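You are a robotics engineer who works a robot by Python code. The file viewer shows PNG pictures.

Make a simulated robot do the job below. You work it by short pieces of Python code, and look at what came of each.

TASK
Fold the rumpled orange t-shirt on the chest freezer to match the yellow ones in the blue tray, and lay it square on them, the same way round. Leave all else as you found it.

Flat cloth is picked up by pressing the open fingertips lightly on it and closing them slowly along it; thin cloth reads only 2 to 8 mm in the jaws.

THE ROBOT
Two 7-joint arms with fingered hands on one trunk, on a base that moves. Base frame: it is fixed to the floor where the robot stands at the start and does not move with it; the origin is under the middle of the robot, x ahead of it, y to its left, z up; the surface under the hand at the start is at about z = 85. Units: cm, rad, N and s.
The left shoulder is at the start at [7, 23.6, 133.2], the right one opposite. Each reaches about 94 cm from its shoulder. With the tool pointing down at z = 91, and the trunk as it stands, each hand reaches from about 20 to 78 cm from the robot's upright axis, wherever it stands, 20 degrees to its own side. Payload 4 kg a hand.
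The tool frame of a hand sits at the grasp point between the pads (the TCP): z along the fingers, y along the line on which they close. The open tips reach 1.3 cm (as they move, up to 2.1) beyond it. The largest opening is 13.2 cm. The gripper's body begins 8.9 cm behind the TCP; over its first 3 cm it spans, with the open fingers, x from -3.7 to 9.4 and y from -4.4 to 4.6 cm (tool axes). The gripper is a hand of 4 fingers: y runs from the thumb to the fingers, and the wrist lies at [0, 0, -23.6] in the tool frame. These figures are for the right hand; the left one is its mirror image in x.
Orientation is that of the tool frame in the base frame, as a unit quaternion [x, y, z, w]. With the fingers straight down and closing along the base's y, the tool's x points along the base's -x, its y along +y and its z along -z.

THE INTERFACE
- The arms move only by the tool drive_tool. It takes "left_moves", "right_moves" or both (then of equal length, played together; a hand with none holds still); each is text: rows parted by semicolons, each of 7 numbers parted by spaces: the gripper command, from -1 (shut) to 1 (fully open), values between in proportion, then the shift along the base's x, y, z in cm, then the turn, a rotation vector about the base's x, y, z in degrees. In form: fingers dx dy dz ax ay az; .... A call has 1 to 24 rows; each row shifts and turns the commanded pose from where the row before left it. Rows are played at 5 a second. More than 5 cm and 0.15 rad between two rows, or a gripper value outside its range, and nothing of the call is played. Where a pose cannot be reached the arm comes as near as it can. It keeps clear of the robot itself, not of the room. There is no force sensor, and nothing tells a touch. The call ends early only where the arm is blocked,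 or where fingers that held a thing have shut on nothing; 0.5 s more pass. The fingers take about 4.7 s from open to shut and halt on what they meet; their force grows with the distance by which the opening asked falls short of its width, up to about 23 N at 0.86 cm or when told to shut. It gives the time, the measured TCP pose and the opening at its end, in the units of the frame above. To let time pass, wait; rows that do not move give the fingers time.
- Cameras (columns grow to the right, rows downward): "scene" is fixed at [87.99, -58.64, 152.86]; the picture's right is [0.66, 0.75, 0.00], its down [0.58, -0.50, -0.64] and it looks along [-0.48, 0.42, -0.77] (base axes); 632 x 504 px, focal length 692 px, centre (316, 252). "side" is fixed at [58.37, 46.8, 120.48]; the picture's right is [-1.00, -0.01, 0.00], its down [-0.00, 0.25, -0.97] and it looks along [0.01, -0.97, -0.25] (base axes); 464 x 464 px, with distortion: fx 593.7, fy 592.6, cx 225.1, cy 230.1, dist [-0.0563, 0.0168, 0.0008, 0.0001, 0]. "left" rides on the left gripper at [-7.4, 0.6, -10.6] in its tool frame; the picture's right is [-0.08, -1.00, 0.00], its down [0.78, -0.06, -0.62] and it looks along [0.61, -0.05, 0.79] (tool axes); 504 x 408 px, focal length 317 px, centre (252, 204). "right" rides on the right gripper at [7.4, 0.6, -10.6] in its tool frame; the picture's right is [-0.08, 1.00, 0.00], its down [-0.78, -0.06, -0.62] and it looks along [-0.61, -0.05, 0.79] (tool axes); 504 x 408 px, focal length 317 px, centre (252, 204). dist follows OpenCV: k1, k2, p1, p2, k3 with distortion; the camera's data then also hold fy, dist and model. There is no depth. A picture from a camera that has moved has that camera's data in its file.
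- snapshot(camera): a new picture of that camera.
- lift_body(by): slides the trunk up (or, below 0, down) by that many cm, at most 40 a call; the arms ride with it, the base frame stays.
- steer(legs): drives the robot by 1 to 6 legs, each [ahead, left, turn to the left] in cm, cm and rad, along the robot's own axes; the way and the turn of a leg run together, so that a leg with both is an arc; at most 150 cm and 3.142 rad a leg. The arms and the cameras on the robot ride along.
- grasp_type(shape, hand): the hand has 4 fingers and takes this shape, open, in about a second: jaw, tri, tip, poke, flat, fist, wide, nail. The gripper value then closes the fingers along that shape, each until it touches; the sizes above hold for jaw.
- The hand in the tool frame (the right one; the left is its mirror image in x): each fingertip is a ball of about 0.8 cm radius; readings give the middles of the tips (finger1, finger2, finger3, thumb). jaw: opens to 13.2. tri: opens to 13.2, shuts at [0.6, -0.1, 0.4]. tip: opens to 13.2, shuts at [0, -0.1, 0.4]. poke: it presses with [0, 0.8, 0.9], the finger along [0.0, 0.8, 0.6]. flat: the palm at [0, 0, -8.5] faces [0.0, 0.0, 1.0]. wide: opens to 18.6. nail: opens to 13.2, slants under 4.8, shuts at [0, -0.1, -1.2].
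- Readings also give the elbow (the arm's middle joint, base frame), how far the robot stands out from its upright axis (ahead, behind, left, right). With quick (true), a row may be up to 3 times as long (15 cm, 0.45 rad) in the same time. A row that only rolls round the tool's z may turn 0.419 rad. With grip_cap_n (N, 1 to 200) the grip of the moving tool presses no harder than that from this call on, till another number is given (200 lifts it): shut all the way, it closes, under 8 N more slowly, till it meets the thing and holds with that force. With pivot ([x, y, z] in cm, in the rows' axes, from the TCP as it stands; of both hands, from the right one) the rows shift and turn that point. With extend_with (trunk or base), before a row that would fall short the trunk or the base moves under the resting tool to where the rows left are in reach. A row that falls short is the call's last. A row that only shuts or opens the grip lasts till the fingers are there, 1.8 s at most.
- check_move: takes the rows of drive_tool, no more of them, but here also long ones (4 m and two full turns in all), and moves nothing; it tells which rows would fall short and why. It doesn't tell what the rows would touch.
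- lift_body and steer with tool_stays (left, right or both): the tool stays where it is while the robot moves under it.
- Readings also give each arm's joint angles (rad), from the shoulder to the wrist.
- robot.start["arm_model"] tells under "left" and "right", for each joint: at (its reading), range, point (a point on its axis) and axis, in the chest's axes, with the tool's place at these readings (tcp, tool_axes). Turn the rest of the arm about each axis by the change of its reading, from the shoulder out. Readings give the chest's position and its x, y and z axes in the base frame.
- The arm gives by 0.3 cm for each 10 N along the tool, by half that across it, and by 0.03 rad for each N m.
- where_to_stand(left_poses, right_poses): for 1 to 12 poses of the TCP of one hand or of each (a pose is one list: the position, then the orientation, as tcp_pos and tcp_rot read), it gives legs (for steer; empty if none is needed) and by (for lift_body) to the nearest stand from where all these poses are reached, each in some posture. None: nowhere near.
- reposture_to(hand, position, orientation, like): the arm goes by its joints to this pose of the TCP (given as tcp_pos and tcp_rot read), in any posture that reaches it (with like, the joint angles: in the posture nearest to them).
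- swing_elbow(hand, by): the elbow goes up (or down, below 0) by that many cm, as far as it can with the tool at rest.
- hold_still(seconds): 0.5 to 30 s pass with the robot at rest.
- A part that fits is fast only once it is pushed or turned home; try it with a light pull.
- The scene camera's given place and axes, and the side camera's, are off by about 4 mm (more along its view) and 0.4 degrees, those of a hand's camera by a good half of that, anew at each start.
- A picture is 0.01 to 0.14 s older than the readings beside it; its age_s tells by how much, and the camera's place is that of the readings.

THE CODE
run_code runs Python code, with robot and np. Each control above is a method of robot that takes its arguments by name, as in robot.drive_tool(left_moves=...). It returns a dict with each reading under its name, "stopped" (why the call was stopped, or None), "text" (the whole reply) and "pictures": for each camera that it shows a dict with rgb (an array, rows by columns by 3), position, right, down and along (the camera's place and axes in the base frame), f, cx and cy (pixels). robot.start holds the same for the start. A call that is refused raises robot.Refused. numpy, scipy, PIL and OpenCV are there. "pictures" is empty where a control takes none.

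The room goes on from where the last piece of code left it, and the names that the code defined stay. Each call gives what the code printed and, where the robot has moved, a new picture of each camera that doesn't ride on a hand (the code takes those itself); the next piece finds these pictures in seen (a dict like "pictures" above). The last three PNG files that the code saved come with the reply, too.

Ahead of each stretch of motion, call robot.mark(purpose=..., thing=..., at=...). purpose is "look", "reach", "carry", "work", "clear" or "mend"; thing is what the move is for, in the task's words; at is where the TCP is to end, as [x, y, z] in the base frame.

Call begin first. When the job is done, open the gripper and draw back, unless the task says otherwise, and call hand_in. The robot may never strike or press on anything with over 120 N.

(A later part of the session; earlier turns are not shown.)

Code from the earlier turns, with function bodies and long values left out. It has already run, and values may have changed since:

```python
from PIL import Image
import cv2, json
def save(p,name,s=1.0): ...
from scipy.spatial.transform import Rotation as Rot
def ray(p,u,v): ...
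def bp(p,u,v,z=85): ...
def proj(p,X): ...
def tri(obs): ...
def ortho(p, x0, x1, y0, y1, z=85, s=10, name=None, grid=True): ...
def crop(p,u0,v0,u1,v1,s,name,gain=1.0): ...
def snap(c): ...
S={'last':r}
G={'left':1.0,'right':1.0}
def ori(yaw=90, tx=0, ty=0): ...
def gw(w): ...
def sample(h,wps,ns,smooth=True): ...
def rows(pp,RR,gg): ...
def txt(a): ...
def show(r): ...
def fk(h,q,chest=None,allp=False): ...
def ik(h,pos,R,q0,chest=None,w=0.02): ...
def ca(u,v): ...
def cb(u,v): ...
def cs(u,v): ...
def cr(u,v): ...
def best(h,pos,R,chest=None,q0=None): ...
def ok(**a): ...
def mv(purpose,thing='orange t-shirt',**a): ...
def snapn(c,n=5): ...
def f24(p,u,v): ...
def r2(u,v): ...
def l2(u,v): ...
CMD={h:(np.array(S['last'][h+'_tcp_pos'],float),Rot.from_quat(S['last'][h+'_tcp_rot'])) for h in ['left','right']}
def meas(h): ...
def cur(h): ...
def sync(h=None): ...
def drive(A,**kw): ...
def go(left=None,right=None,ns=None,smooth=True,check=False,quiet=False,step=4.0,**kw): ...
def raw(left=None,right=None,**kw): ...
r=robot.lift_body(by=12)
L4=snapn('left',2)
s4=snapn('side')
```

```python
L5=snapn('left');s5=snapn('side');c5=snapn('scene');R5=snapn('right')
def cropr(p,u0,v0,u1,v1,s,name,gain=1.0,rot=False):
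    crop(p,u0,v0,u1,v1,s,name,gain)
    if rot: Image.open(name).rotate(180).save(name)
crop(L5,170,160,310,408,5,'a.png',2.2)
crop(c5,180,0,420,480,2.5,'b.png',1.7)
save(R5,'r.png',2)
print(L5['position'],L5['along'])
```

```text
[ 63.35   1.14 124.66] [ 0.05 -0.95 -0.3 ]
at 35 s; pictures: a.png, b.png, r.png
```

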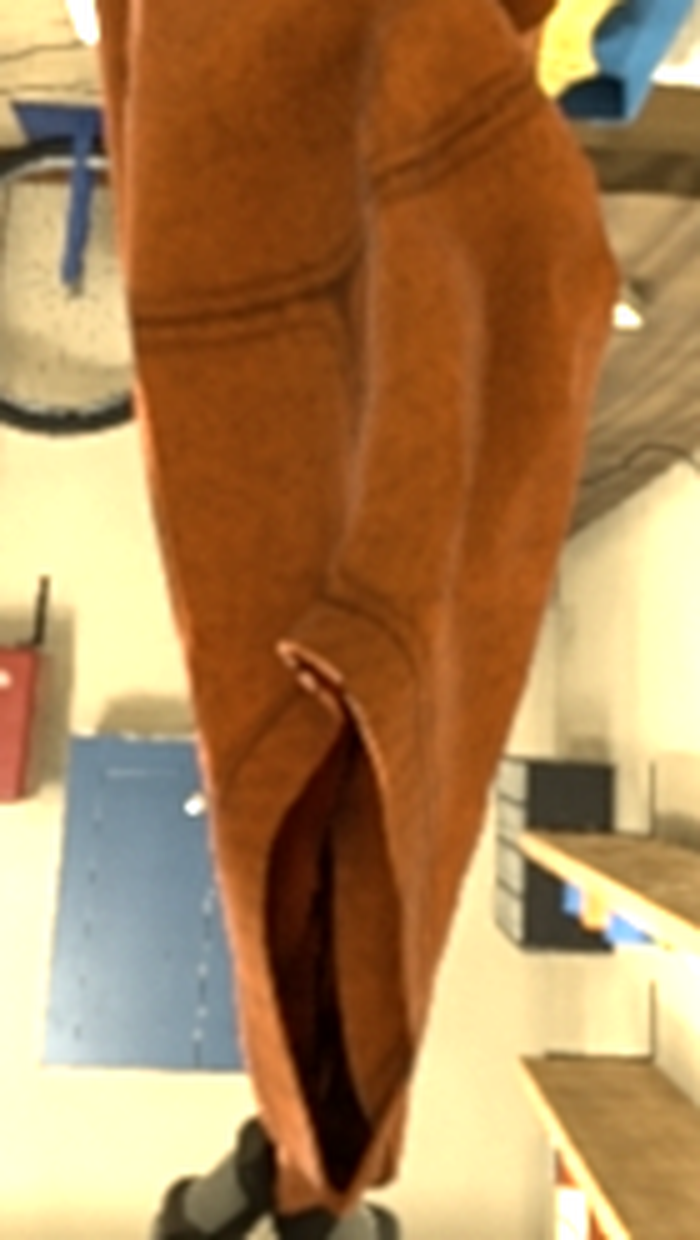

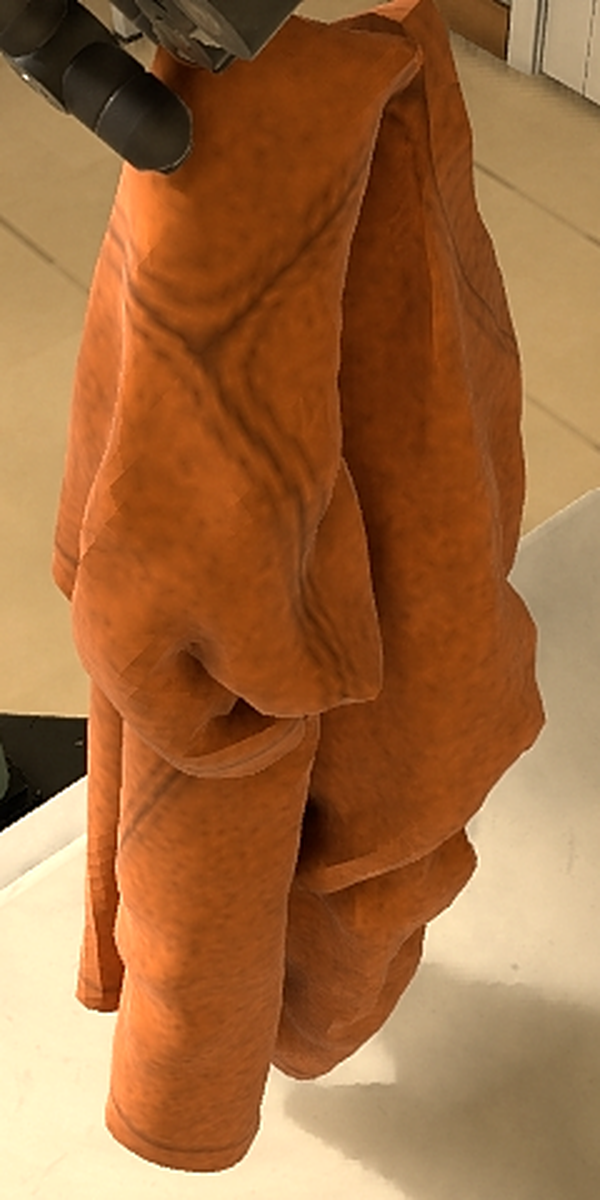

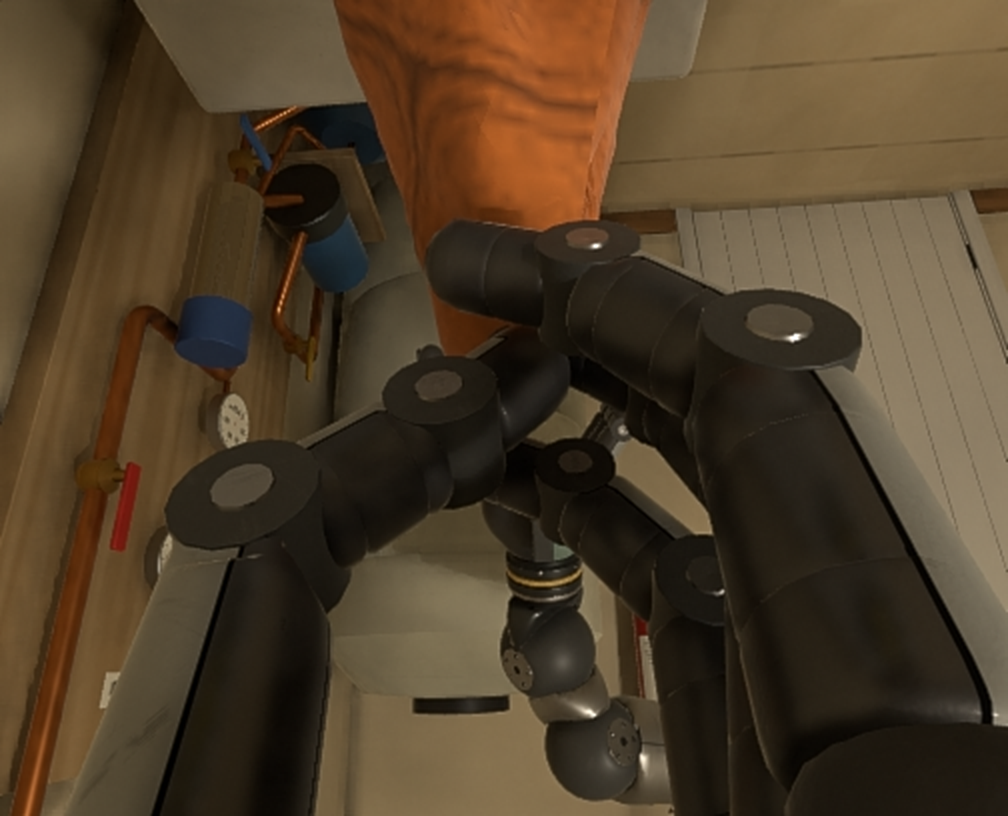

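```python
def l5(u,v): return (L5,170+u/5-.5,160+v/5-.5)
print(tri([l5(283,650),(s5,203,60.5)]),tri([l5(352,262),(s5,195.6,126)]),tri([l5(352,262),(s5,195.6,126),(c5,388,140)]))
mv('reach',left=[([63,-24,118],ori(90,-65),gw(5.5))],ns=[8])
L6=snapn('left');save(L6,'l.png',2.4)
print(L6['position'],L6['along'])
```

```text
(array([ 62.61, -38.38, 123.22]), [0.04, 0.04]) (array([ 63.62, -34.94, 114.43]), [0.13, 0.13]) (array([ 62.52, -27.5 , 116.34]), [1.15, 1.42, 2.01])
left [62.98, -24.03, 118.12] [0.598, -0.596, 0.377, 0.38] w 5.79 j [1.473, 1.033, -1.819, 1.773, -0.377, 0.67, -0.564] el [37.21, 17.93, 142.51]
right [63.92, -40.98, 135.06] [-0.683, 0.683, 0.18, 0.185] w 0.0 j [2.129, 0.689, -1.831, 1.765, -1.037, 0.642, -0.267] el [41.59, -77.21, 159.79]
stopped None t 37.1 chest [10.45, -33.8, 145.2]
[ 62.36 -11.29 116.01] [ 0.05 -0.97  0.22]
at 37 s; pictures: scene, side, l.png
```

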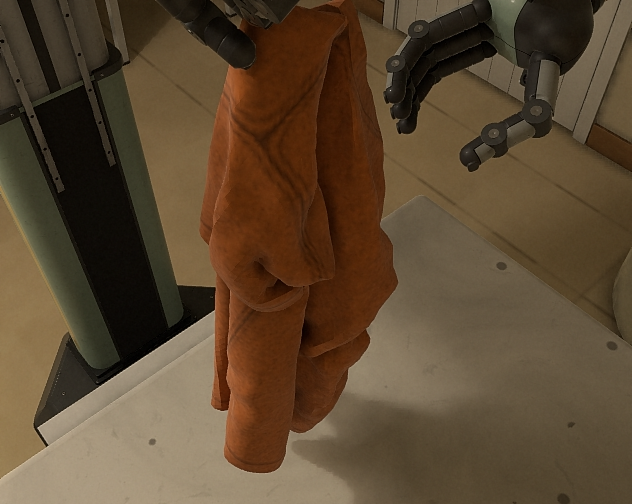

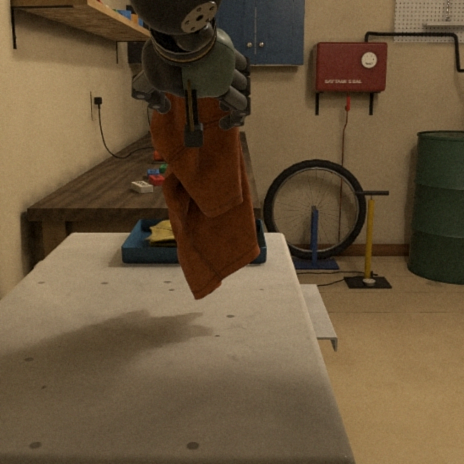

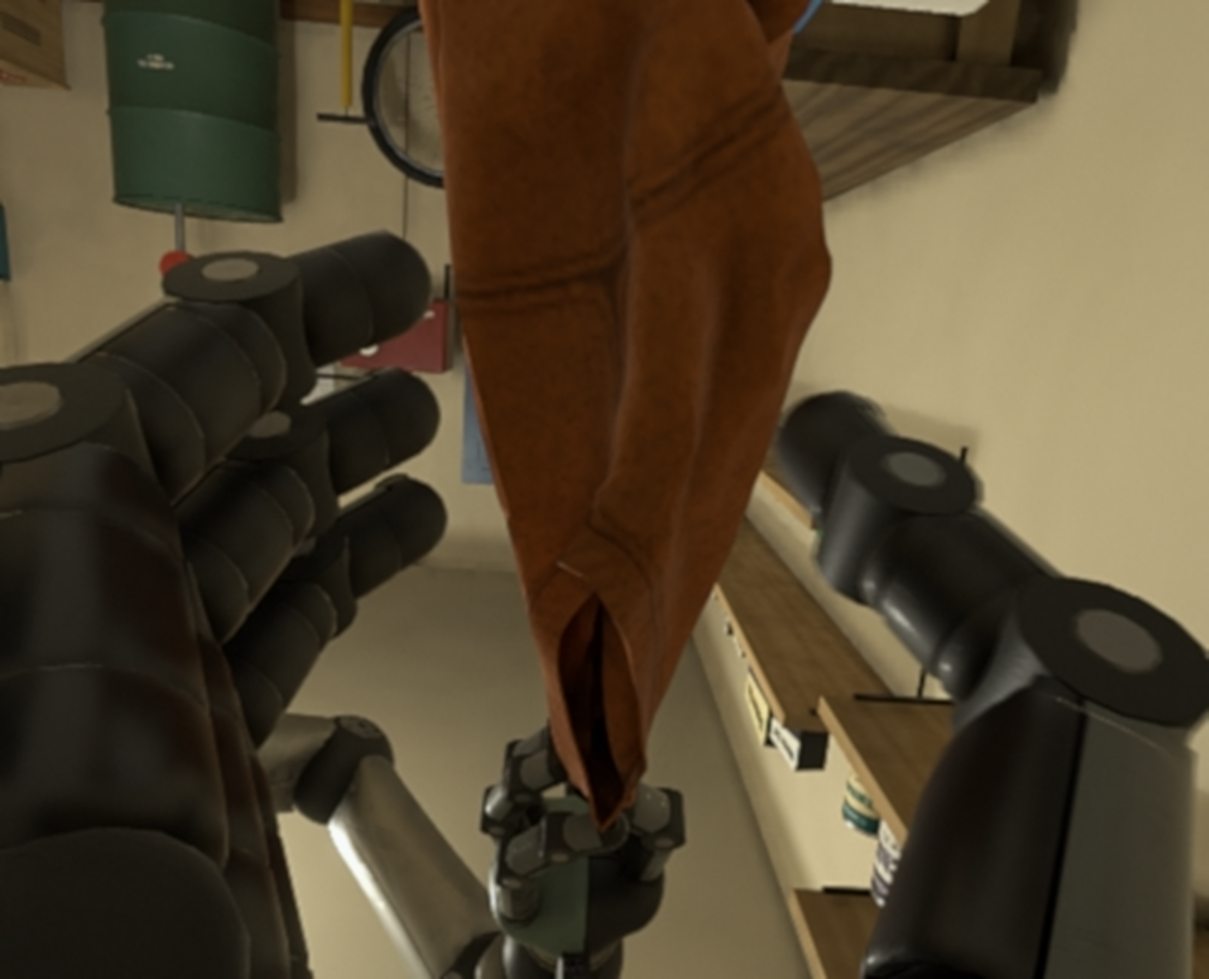

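```python
for n,a,b in [('tip',(283,648),(560,563)),('base',(328,592),(590,521)),('junc',(343,282),(612,268)),('back arm',(372,185),(635,205)),('back arm far',(530,78),(778,95)),('front arm far',(135,320),(457,297)),('neck V',(352,715),(597,595))]:
    print(n,tri([l5(*a),f24(L6,*b)]))
L7=snapn('left',2);print(np.abs(L7['rgb'].astype(float)-L6['rgb']).mean())
c7=snapn('scene',2);crop(c7,300,0,460,300,4,'a.png',1.7)
print(proj(c7,[[62.6,-38.4,123.2],[63.6,-36,114.4]]))
```

```text
tip (array([ 62.47, -33.5 , 123.34]), [0.25, 0.25])
base (array([ 63.33, -34.12, 122.11]), [0.27, 0.27])
junc (array([ 63.42, -37.14, 114.33]), [0.15, 0.15])
back arm (array([ 63.91, -34.29, 112.71]), [0.21, 0.21])
back arm far (array([ 67.97, -36.25, 108.93]), [0.1, 0.1])
front arm far (array([ 58.47, -36.62, 115.67]), [0.11, 0.11])
neck V (array([ 63.87, -34.43, 124.64]), [0.4, 0.4])
4.670967229484386
[[292.66 159.23]
 [329.57 240.79]]
at 37 s; pictures: a.png
```

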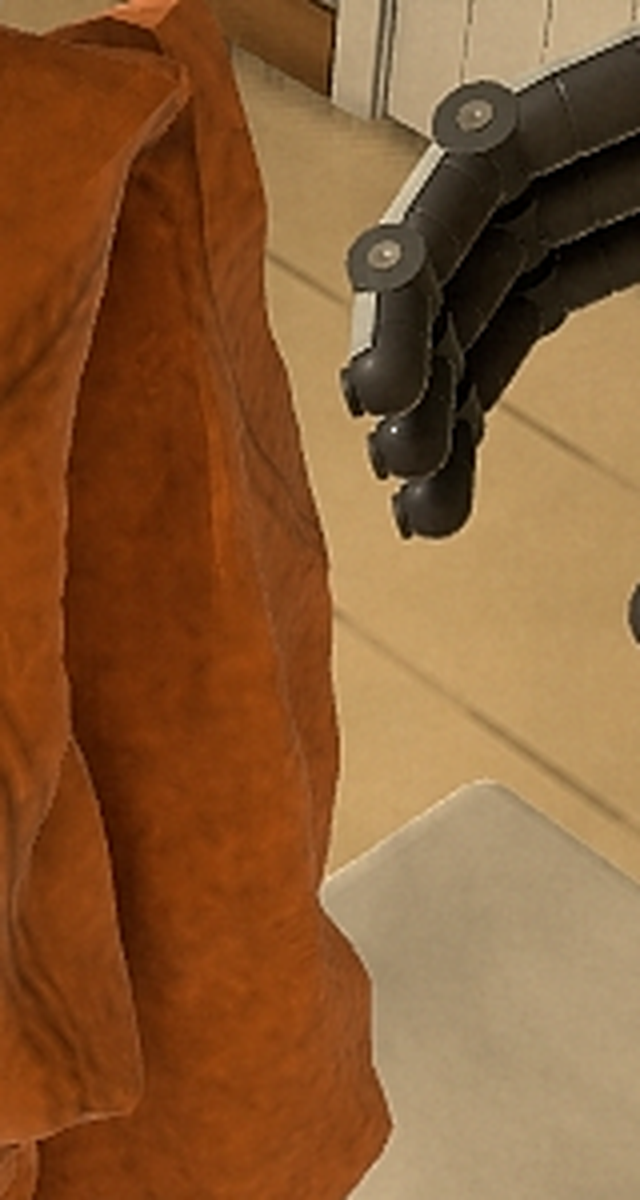

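```python
print(tri([l5(328,592),f24(L6,590,521),(c7,381,137)]))
print(tri([l5(405,645),f24(L6,645,570)]))
for X in [[63.3,-34.1,122.1],[63.3,-32,122.1],[65,-33.5,121],[65.5,-33.5,118],[63.9,-34.3,112.7],[68,-36.2,109],[64,-34.4,124.6]]: print(X,proj(c7,X))
sd7=snapn('side',2)
c8=snapn('scene',1);print(np.abs(c8['rgb'].astype(float)-c7['rgb'])[:400,200:400].mean(),robot.snapshot(camera='scene').get('time_s'))
im=cv2.resize(np.clip(c7['rgb'][0:340,280:440]*1.7,0,255).astype(np.uint8),None,fx=3.5,fy=3.5,interpolation=cv2.INTER_CUBIC)
for (u,v,col) in [(590,521,(255,255,255)),(560,563,(0,255,0)),(635,205,(0,255,255)),(597,595,(255,0,255))]:
    d=ray(L6,u/2.4,v/2.4);o=L6['position']
    for y in range(-40,-28):
        uv=proj(c7,o+d*(y-o[1])/d[1])[0];pt=(int((uv[0]-280+.5)*3.5),int((uv[1]+.5)*3.5));cv2.circle(im,pt,2,col,-1)
        if y%2==0: cv2.putText(im,str(-y),pt,0,0.4,col,1)
Image.fromarray(im).save('a.png')
```

```text
(array([ 63.4 , -31.63, 121.85]), [0.46, 0.56, 0.28])
(array([ 65.02, -33.01, 123.22]), [0.24, 0.24])
[63.3, -34.1, 122.1] [[349.65 147.93]]
[63.3, -32, 122.1] [[372.42 134.22]]
[65, -33.5, 121] [[373.01 169.32]]
[65.5, -33.5, 118] [[375.3  204.64]]
[63.9, -34.3, 112.7] [[348.5  246.53]]
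[68, -36.2, 109] [[365.09 321.32]]
[64, -34.4, 124.6] [[355.23 125.54]]
1.1227541666666667 None
at 37 s; pictures: a.png
```

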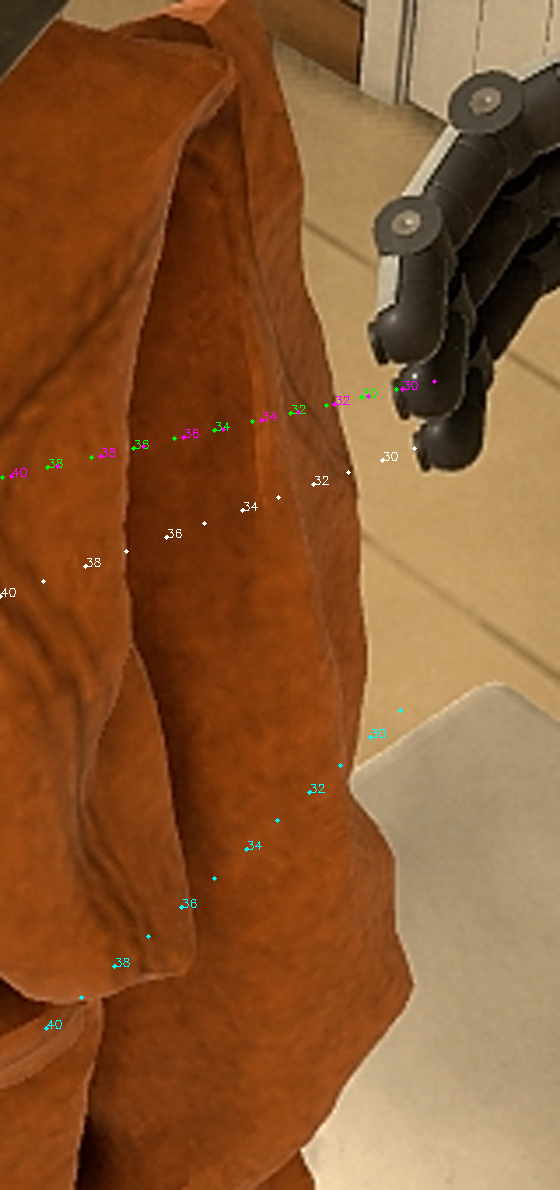

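```python
mv('reach',left=[([63.9,-28.5,118.6],ori(90,-70),gw(4.5)),([63.9,-33.2,118.0],ori(90,-72),gw(4.5))],ns=[3,4])
L8=snapn('left',2);save(L8,'l.png',2)
c8=snapn('scene',2);crop(c8,280,40,480,300,4,'a.png',1.7)
```

```text
left [63.94, -33.12, 118.13] [0.574, -0.573, 0.413, 0.414] w 4.42 j [1.351, 0.862, -1.758, 1.733, -0.215, 0.581, -0.487] el [41.19, 14.02, 139.32]
right [63.93, -41.03, 135.06] [-0.683, 0.683, 0.18, 0.185] w 0.0 j [2.128, 0.691, -1.831, 1.766, -1.037, 0.641, -0.267] el [41.59, -77.3, 159.79]
stopped None t 39.9 chest [10.44, -33.85, 145.28]
at 40 s; pictures: scene, side, l.png, a.png
```

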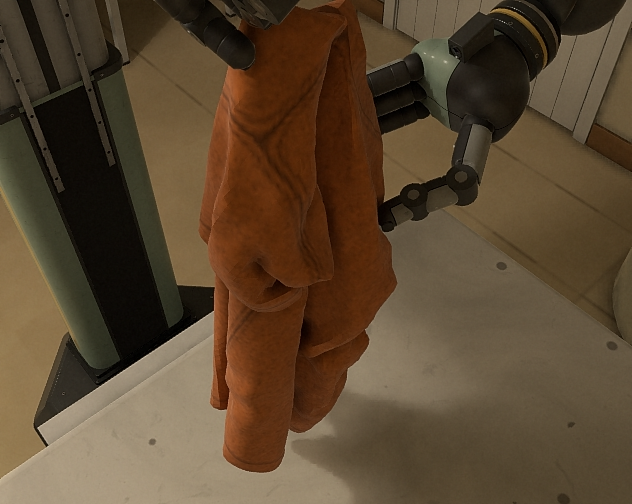

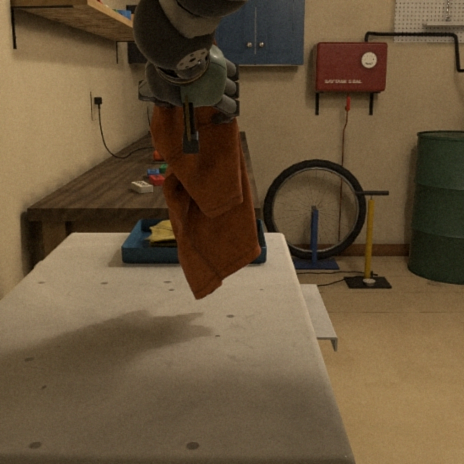

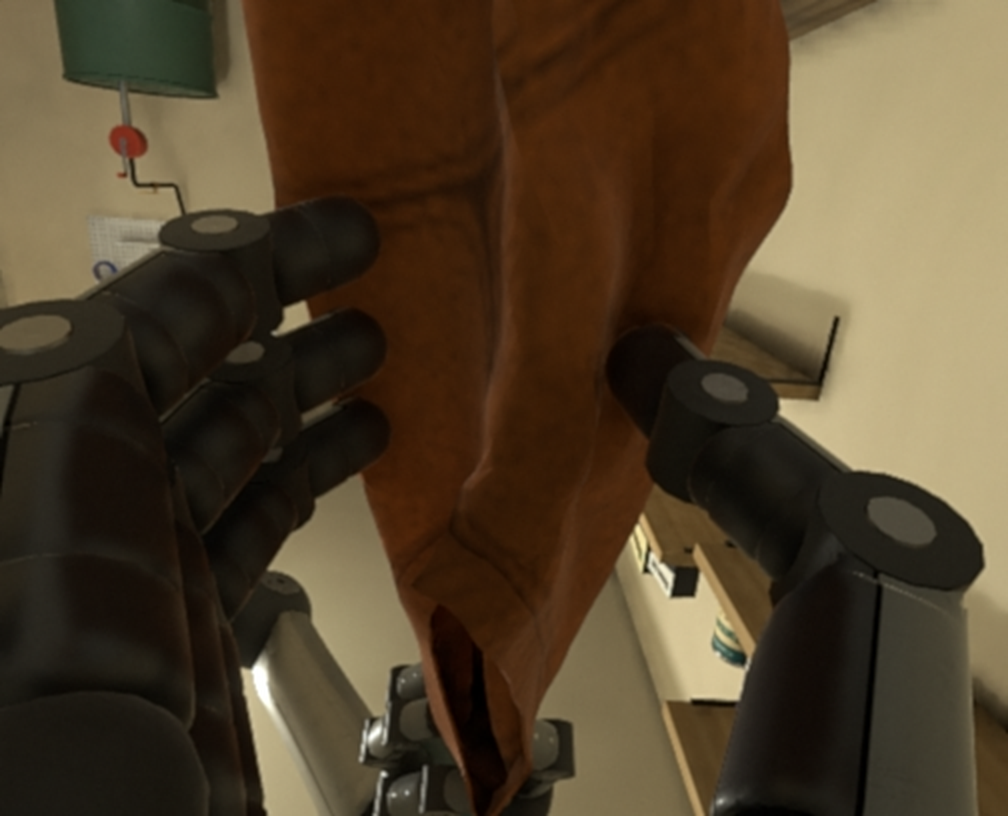

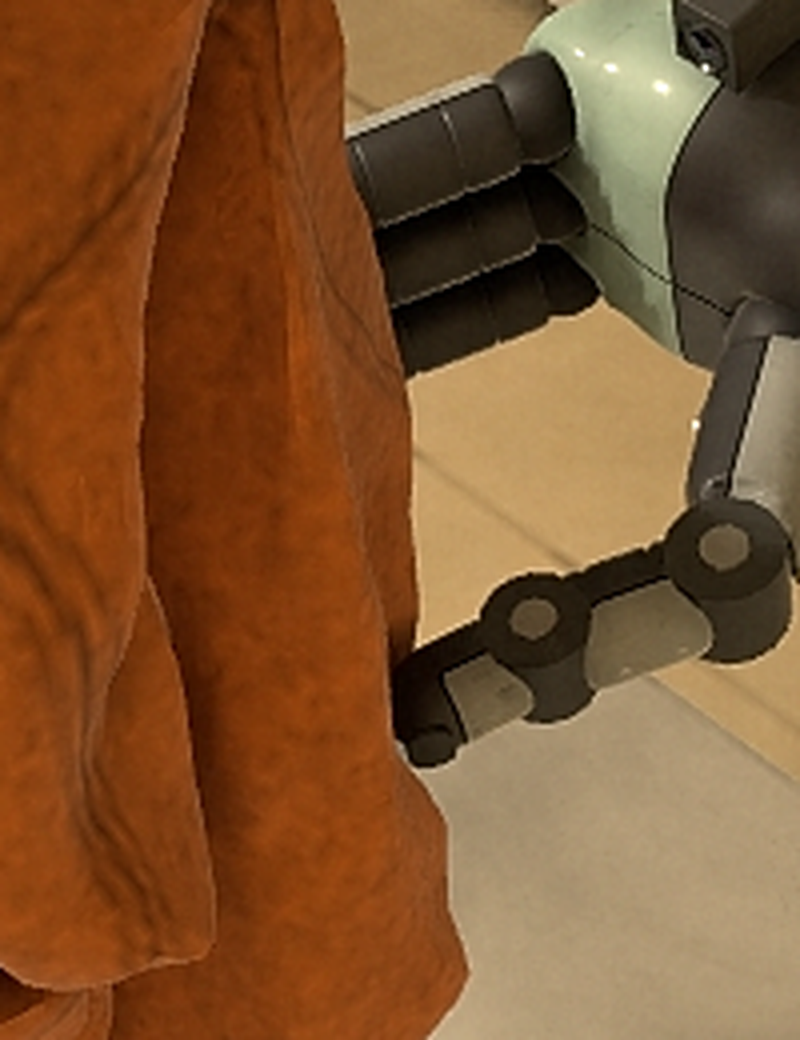

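```python
robot.mark(purpose="reach",thing="orange t-shirt",at=[63.9,-33.9,117.9])
r=raw(left=[[gw(3.5),0,-0.4,0,0,0,0],[gw(2.5),0,-0.3,0,0,0,0],[-1,0,0,0,0,0,0],[-1,0,0,0,0,0,0]])
print(r['left_fingertips'])
L8=snapn('left',2);save(L8,'l.png',2)
```

```text
left [63.94, -33.86, 118.09] [0.574, -0.573, 0.414, 0.414] w 0.0 j [1.346, 0.846, -1.752, 1.731, -0.213, 0.567, -0.483] el [41.53, 13.59, 139.1]
right [63.92, -41.01, 135.05] [-0.683, 0.683, 0.18, 0.185] w 0.0 j [2.128, 0.691, -1.831, 1.766, -1.037, 0.641, -0.265] el [41.59, -77.3, 159.79]
stopped None t 43.1 chest [10.43, -33.84, 145.28]
[[-2.29, -0.99, -0.15], [-0.07, 1.11, 0.78], [2.33, -0.82, 0.1], [0.03, -0.41, 0.19]]
at 43 s; pictures: scene, side, l.png
```

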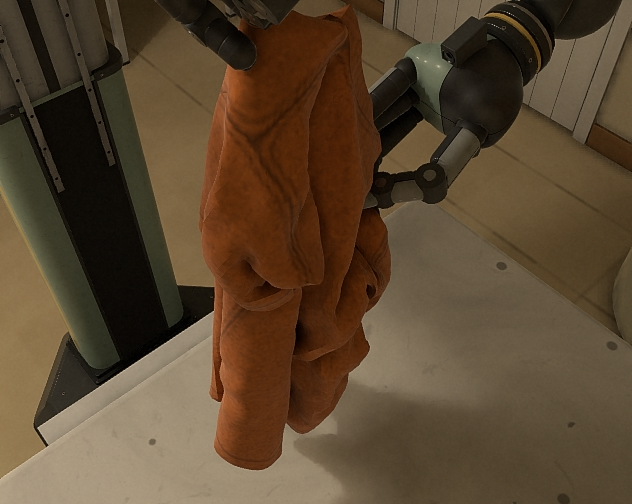

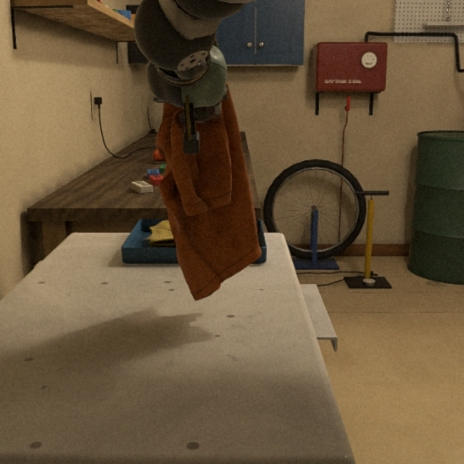

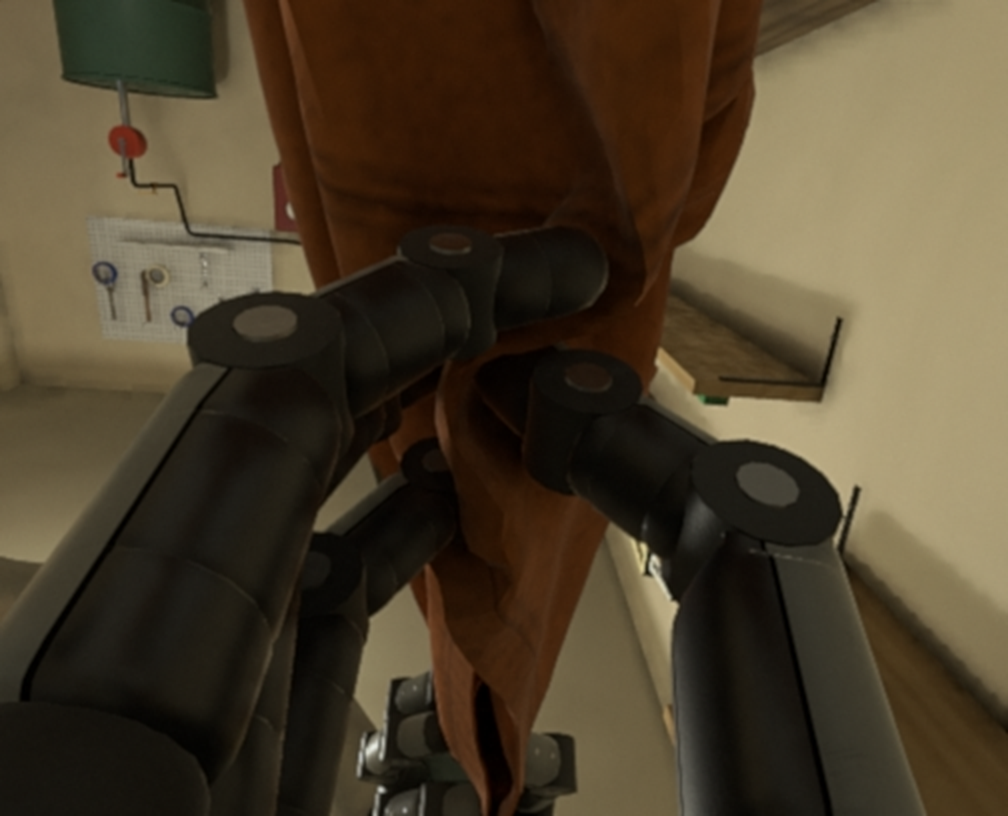

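```python
mv('carry',left=[([64,-28.5,123],ori(90,-52),-1),([64,-25.3,129],ori(90,-32),-1),([64,-24.7,133],ori(90,-20),-1)],right=[([64,-41.7,134.6],ori(90,27),-1),([64,-42.5,133.8],ori(90,23),-1),([64,-43.3,133],ori(90,20),-1)],ns=[4,4,3])
L8=snapn('left',2);R8=snapn('right',2)
Image.fromarray(np.hstack([L8['rgb'],R8['rgb']])).resize((1512,612)).save('l.png')
s4=snapn('side',3);crop(s4,90,0,320,360,3,'a.png',1.7)
c8=snapn('scene',2);crop(c8,150,0,560,504,2,'b.png',1.5)
```

```text
left [64.02, -24.69, 133.09] [-0.696, 0.697, -0.122, -0.121] w 0.0 j [2.15, 0.611, -1.859, 1.73, -1.19, 0.607, -0.326] el [42.69, 7.09, 160.91]
right [63.99, -43.27, 133.1] [0.697, -0.695, -0.121, -0.127] w 0.0 j [2.176, 0.611, -1.899, 1.742, -1.148, 0.62, -0.314] el [42.2, -75.03, 161.5]
stopped None t 47.2 chest [10.45, -33.91, 145.1]
at 48 s; pictures: scene, side, l.png, a.png, b.png
```

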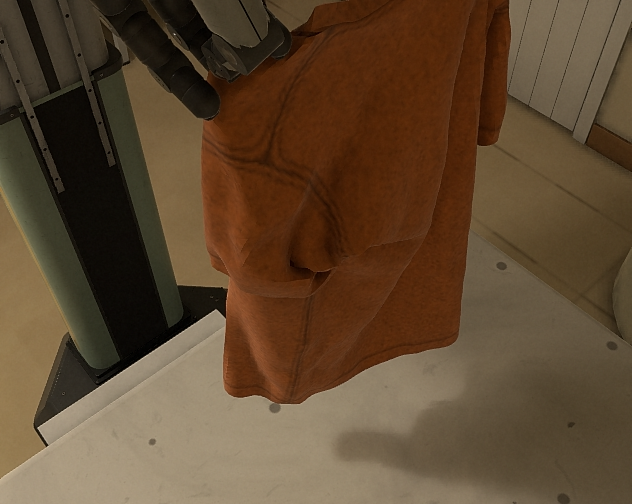

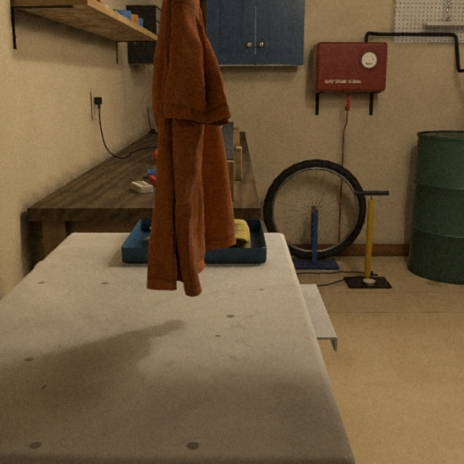

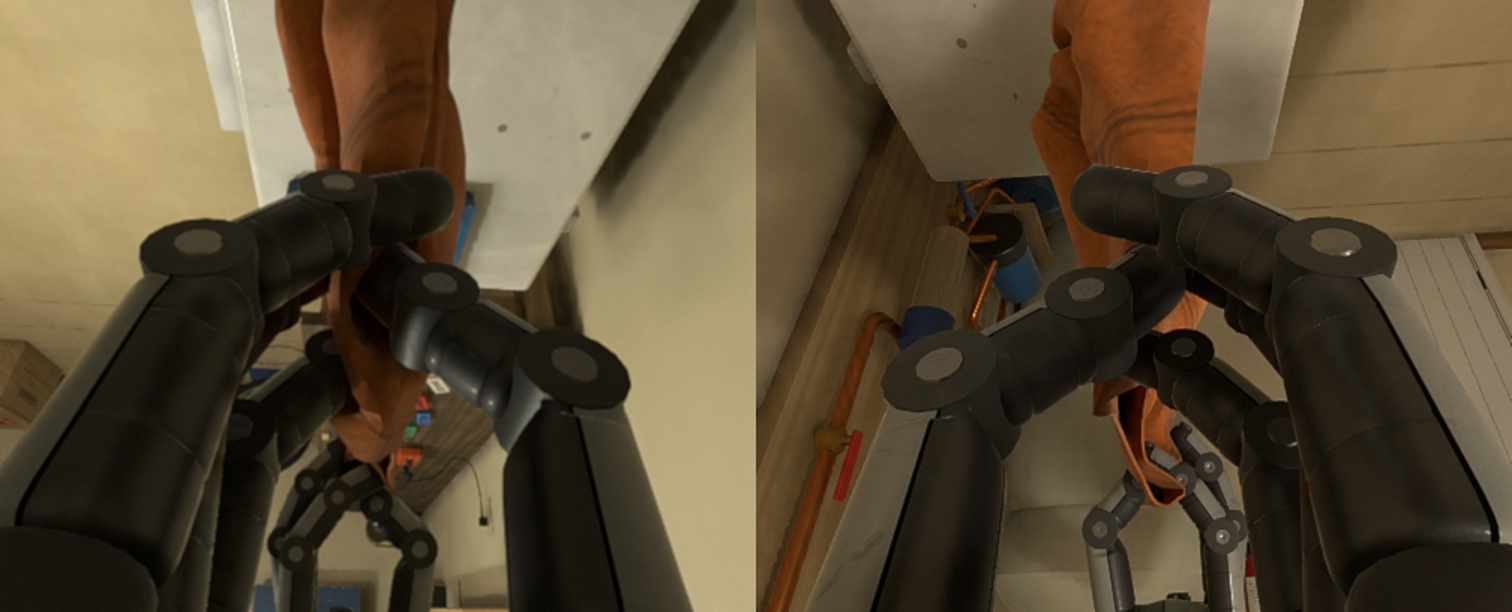

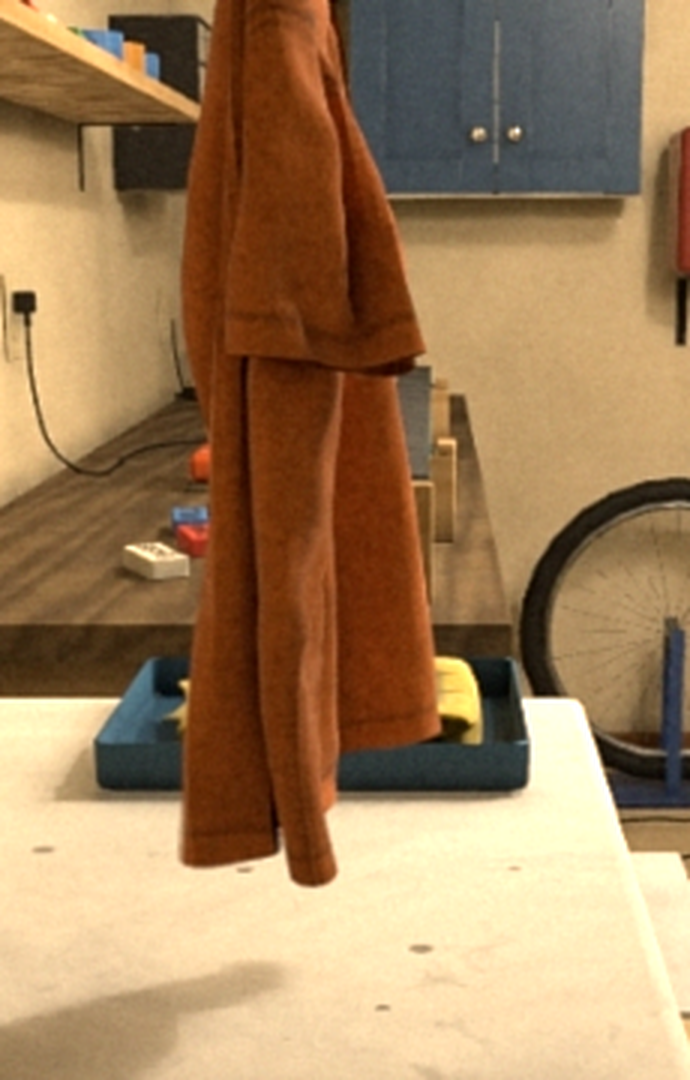

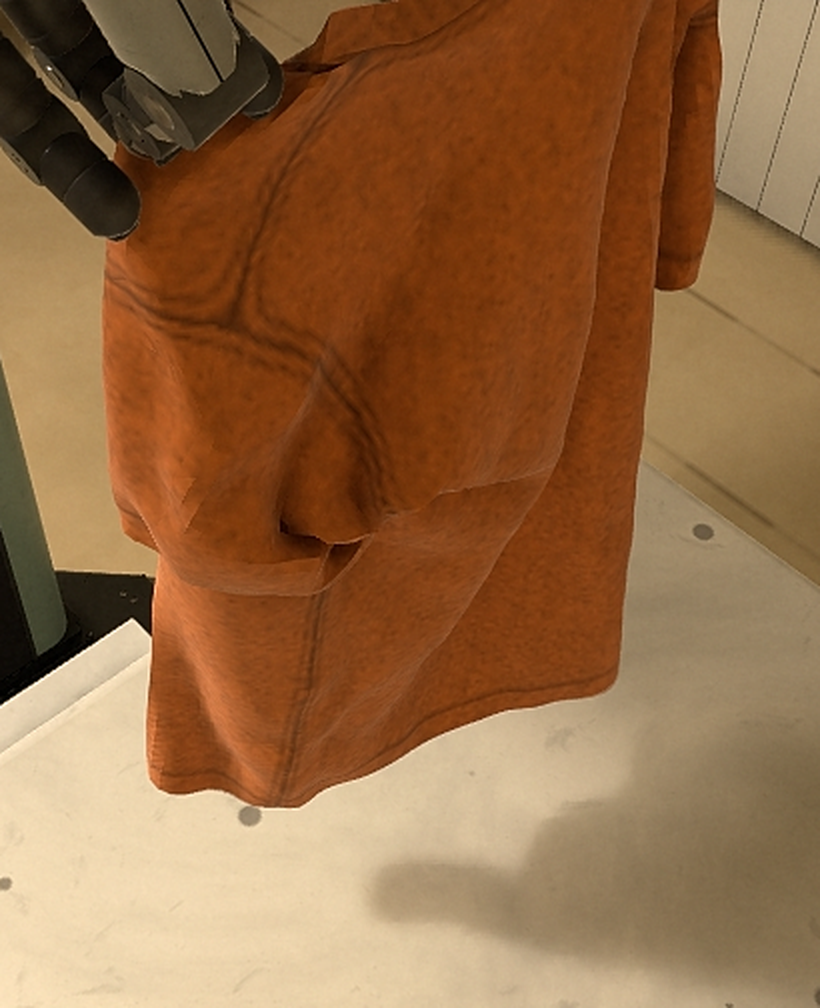

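```python
mv('mend',left=[([64,-25.5,134],ori(90,-23),-1),([64,-27,135],ori(90,-27),-1),([64,-28,135.5],ori(90,-30),-1)],right=[([64,-43,128.5],ori(90,36),-1),([64,-40.5,123],ori(90,52),-1),([64,-37.5,120.3],ori(90,65),-1)],ns=[3,3,3])
robot.mark(purpose="mend",thing="orange t-shirt",at=[64,-47,117])
r=raw(right=[[gw(3),0,0,0,0,0,0]])
mv('mend',right=[([64.5,-48,116],ori(90,65),gw(6))],ns=[5])
r=robot.hold_still(seconds=1.5);S['last']=r
R9=snapn('right',3);save(R9,'r.png',2.4)
c9=snapn('scene',3);crop(c9,200,0,560,504,2,'b.png',1.5)
s9=snapn('side',3)
```

```text
left [64.03, -28.02, 135.53] [0.684, -0.682, 0.181, 0.184] w 0.0 j [2.089, 0.667, -1.763, 1.74, -1.091, 0.63, -0.262] el [42.61, 8.7, 159.2]
right [63.98, -37.48, 120.44] [0.598, -0.595, -0.377, -0.382] w 0.0 j [1.508, 0.915, -1.81, 1.796, -0.332, 0.564, -0.456] el [40.3, -83.19, 143.0]
stopped None t 51.3 chest [10.47, -33.9, 145.17]
left [64.0, -28.03, 135.62] [0.684, -0.682, 0.182, 0.184] w 0.0 j [2.091, 0.668, -1.761, 1.74, -1.089, 0.632, -0.262] el [42.61, 8.7, 159.2]
right [63.92, -37.41, 120.4] [0.598, -0.596, -0.377, -0.382] w 3.01 j [1.506, 0.915, -1.808, 1.796, -0.332, 0.56, -0.454] el [40.29, -83.09, 142.91]
stopped None t 53.0 chest [10.44, -33.93, 145.17]
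left [64.01, -28.05, 135.62] [0.684, -0.682, 0.182, 0.184] w 0.0 j [2.089, 0.668, -1.763, 1.74, -1.089, 0.63, -0.262] el [42.61, 8.7, 159.2]
right [64.44, -47.95, 116.04] [0.597, -0.595, -0.377, -0.382] w 5.89 j [1.497, 1.037, -1.915, 1.662, -0.333, 0.782, -0.627] el [36.9, -85.9, 142.71]
stopped None t 54.6 chest [10.43, -33.95, 145.19]
at 56 s; pictures: scene, side, r.png, b.png
```

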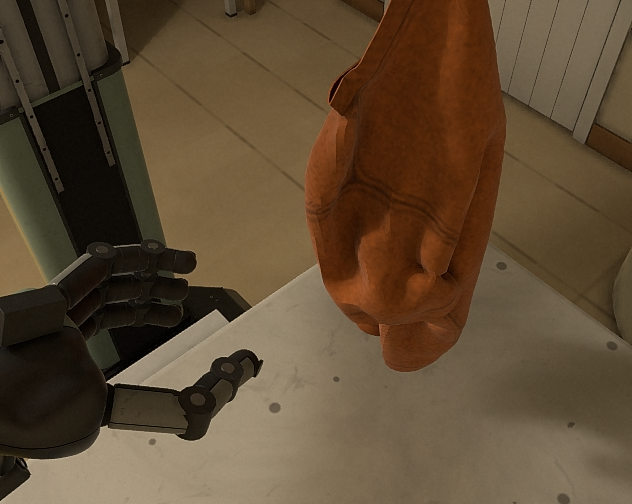

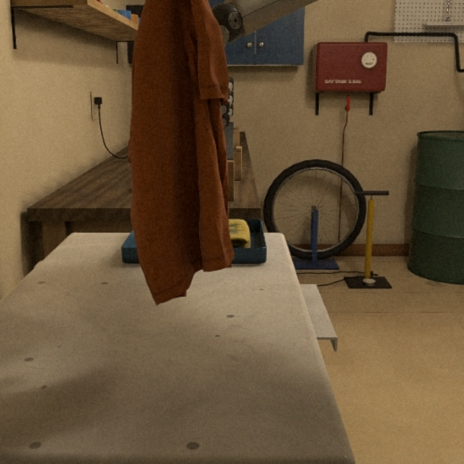

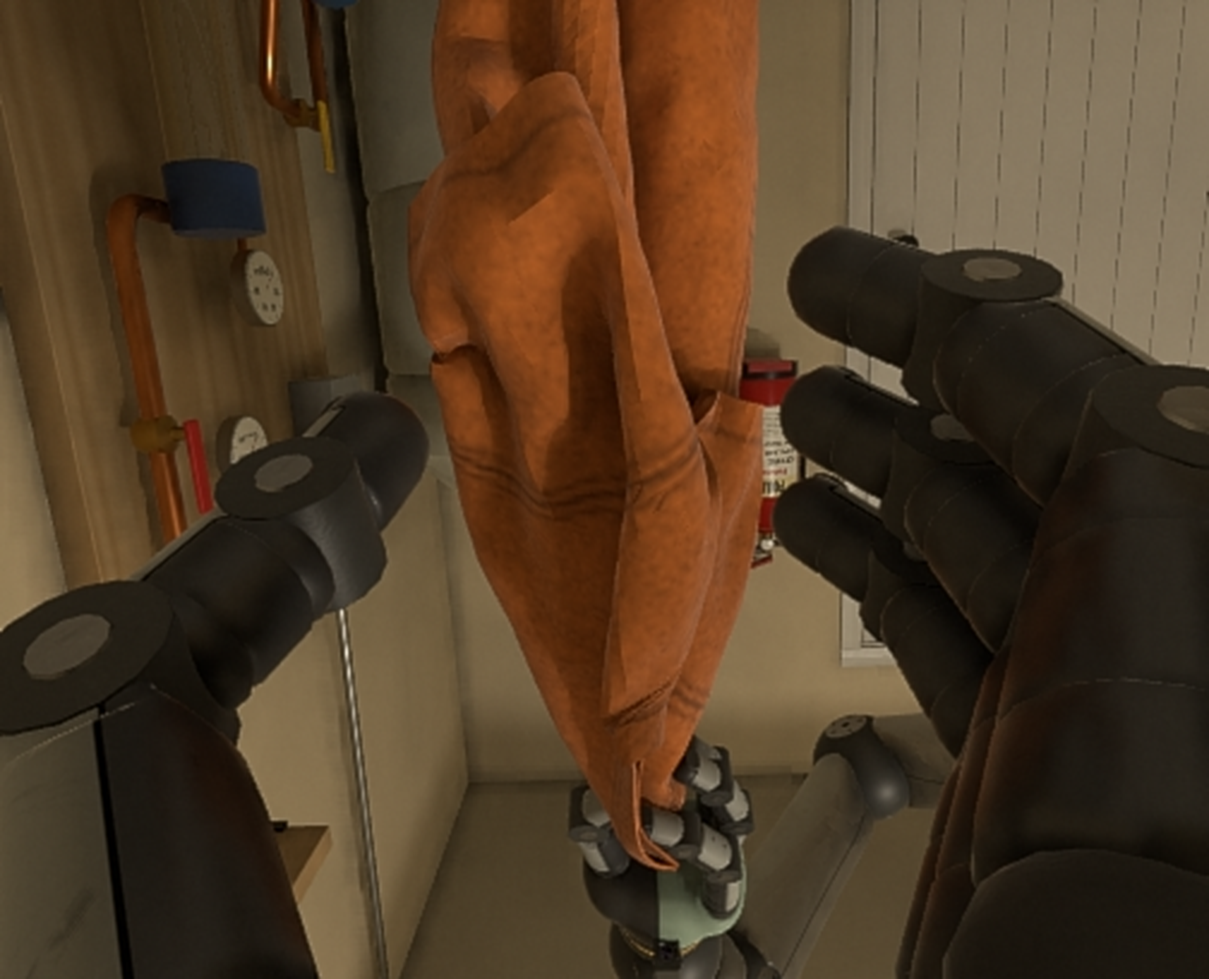

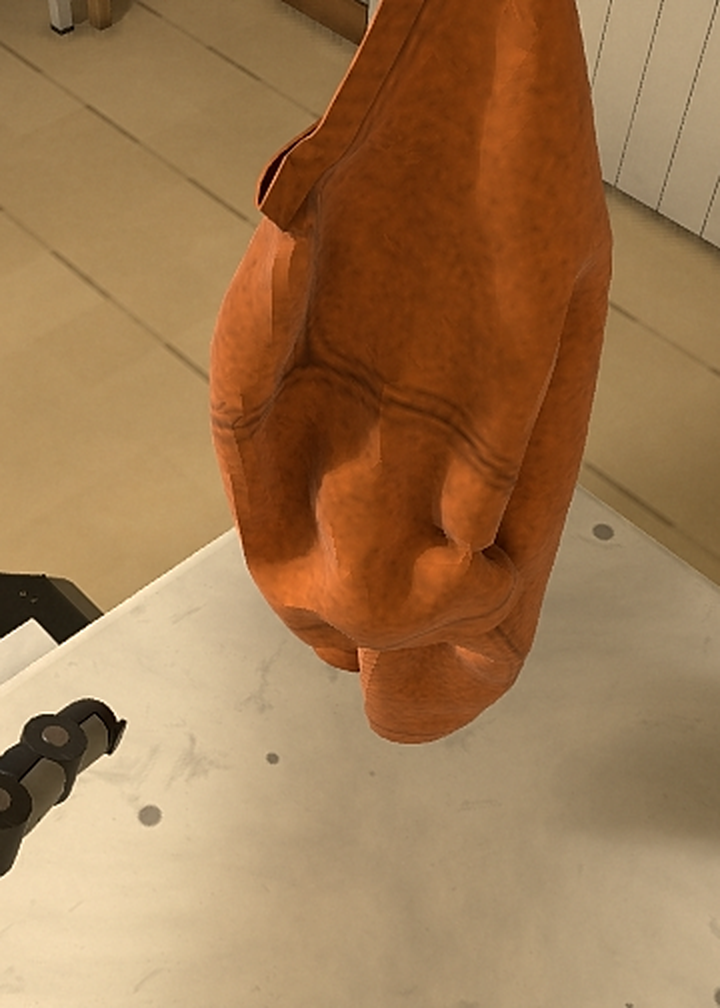

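```python
R9=snapn('right',4);c9=snapn('scene',4)
crop(R9,160,0,330,320,4,'a.png',1.6);Image.open('a.png').rotate(180).save('a.png')
crop(c9,290,60,510,380,4,'b.png',1.7)
def c9p(u,v): return (c9,200+u/2-.5,v/2-.5)
print('junc',tri([f24(R9,610,510),c9p(308,358)]))
print('tip',tri([f24(R9,637,762),c9p(260,208)]))
print('front ridge arm',tri([f24(R9,632,484),c9p(238,425)]))
print('back arm',tri([f24(R9,545,505),c9p(380,398)]))
print('tuck',tri([f24(R9,470,347),c9p(450,540)]))
print('cuff',tri([f24(R9,562,72),c9p(345,668)]))
```

```text
junc (array([ 64.78, -34.84, 120.59]), [0.24, 0.24])
tip (array([ 64.66, -37.49, 128.49]), [0.24, 0.24])
front ridge arm (array([ 64.11, -37.54, 118.96]), [0.01, 0.01])
back arm (array([ 67.29, -34.13, 120.36]), [0.05, 0.05])
tuck (array([ 69.92, -32.74, 114.55]), [0.17, 0.17])
cuff (array([ 66.59, -34.47, 105.75]), [1.09, 1.09])
at 56 s; pictures: a.png, b.png
```

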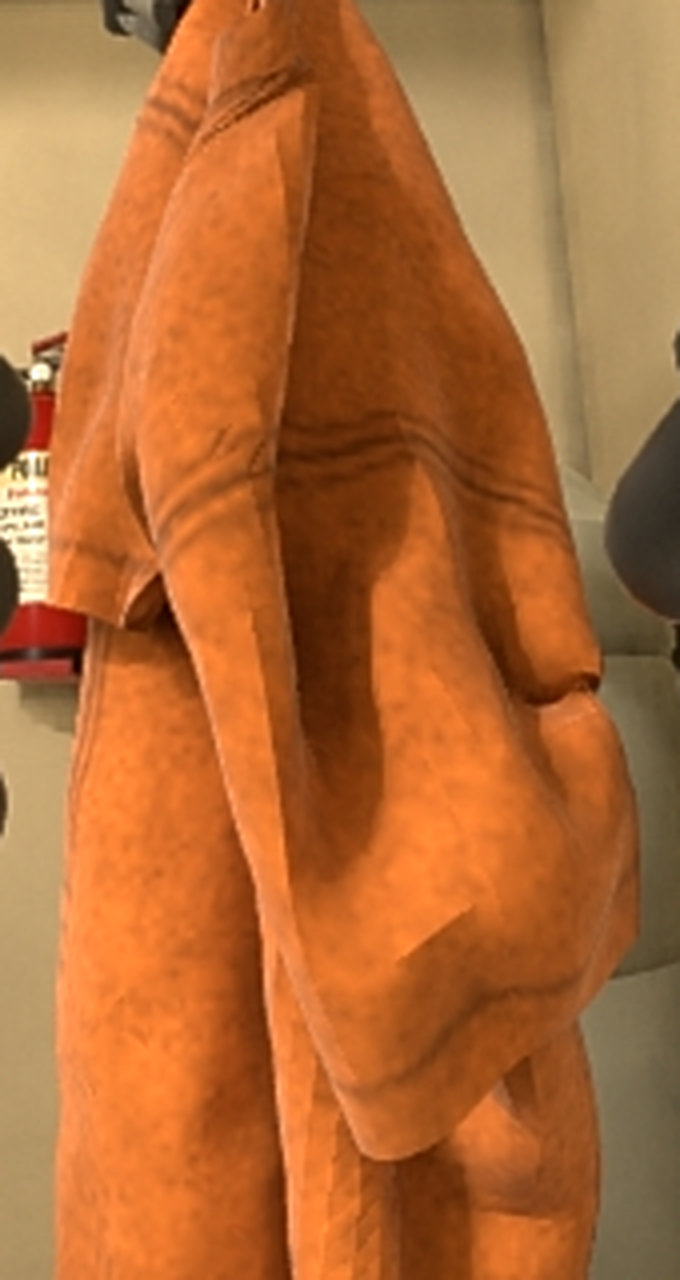

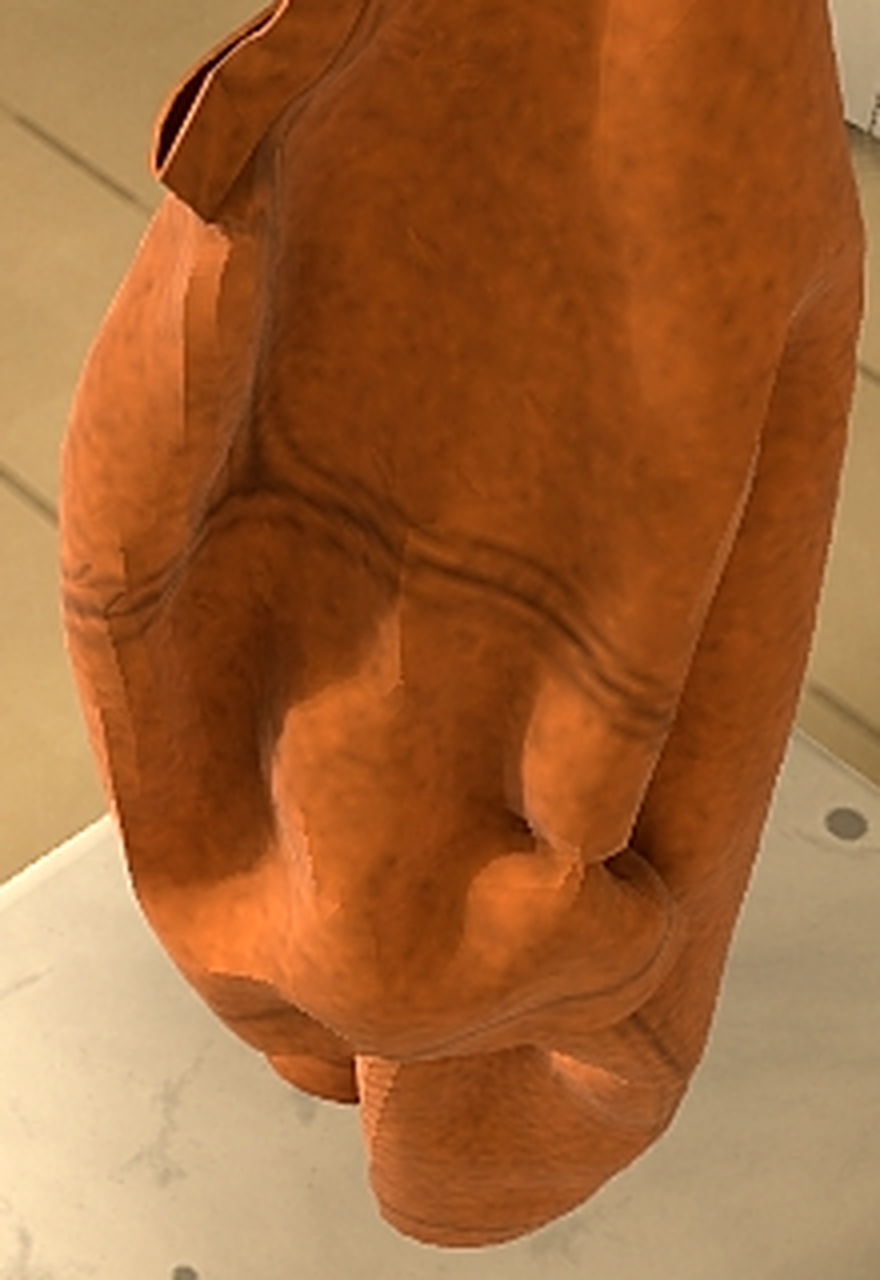

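```python
mv('reach',right=[([63.9,-41.5,120],ori(90,69),gw(4.2)),([63.9,-35.3,120.6],ori(90,72),gw(4.2))],ns=[3,4])
R10=snapn('right',2);save(R10,'r.png',2)
c10=snapn('scene',2);crop(c10,240,60,480,340,3,'b.png',1.7)
```

```text
left [64.01, -28.02, 135.61] [0.684, -0.682, 0.182, 0.184] w 0.0 j [2.089, 0.668, -1.763, 1.742, -1.087, 0.628, -0.262] el [42.61, 8.7, 159.2]
right [63.85, -35.19, 120.7] [-0.572, 0.574, 0.412, 0.416] w 4.17 j [1.414, 0.89, -1.777, 1.775, -0.206, 0.579, -0.442] el [40.6, -82.5, 140.9]
stopped None t 58.1 chest [10.45, -33.92, 145.29]
at 59 s; pictures: scene, side, r.png, b.png
```

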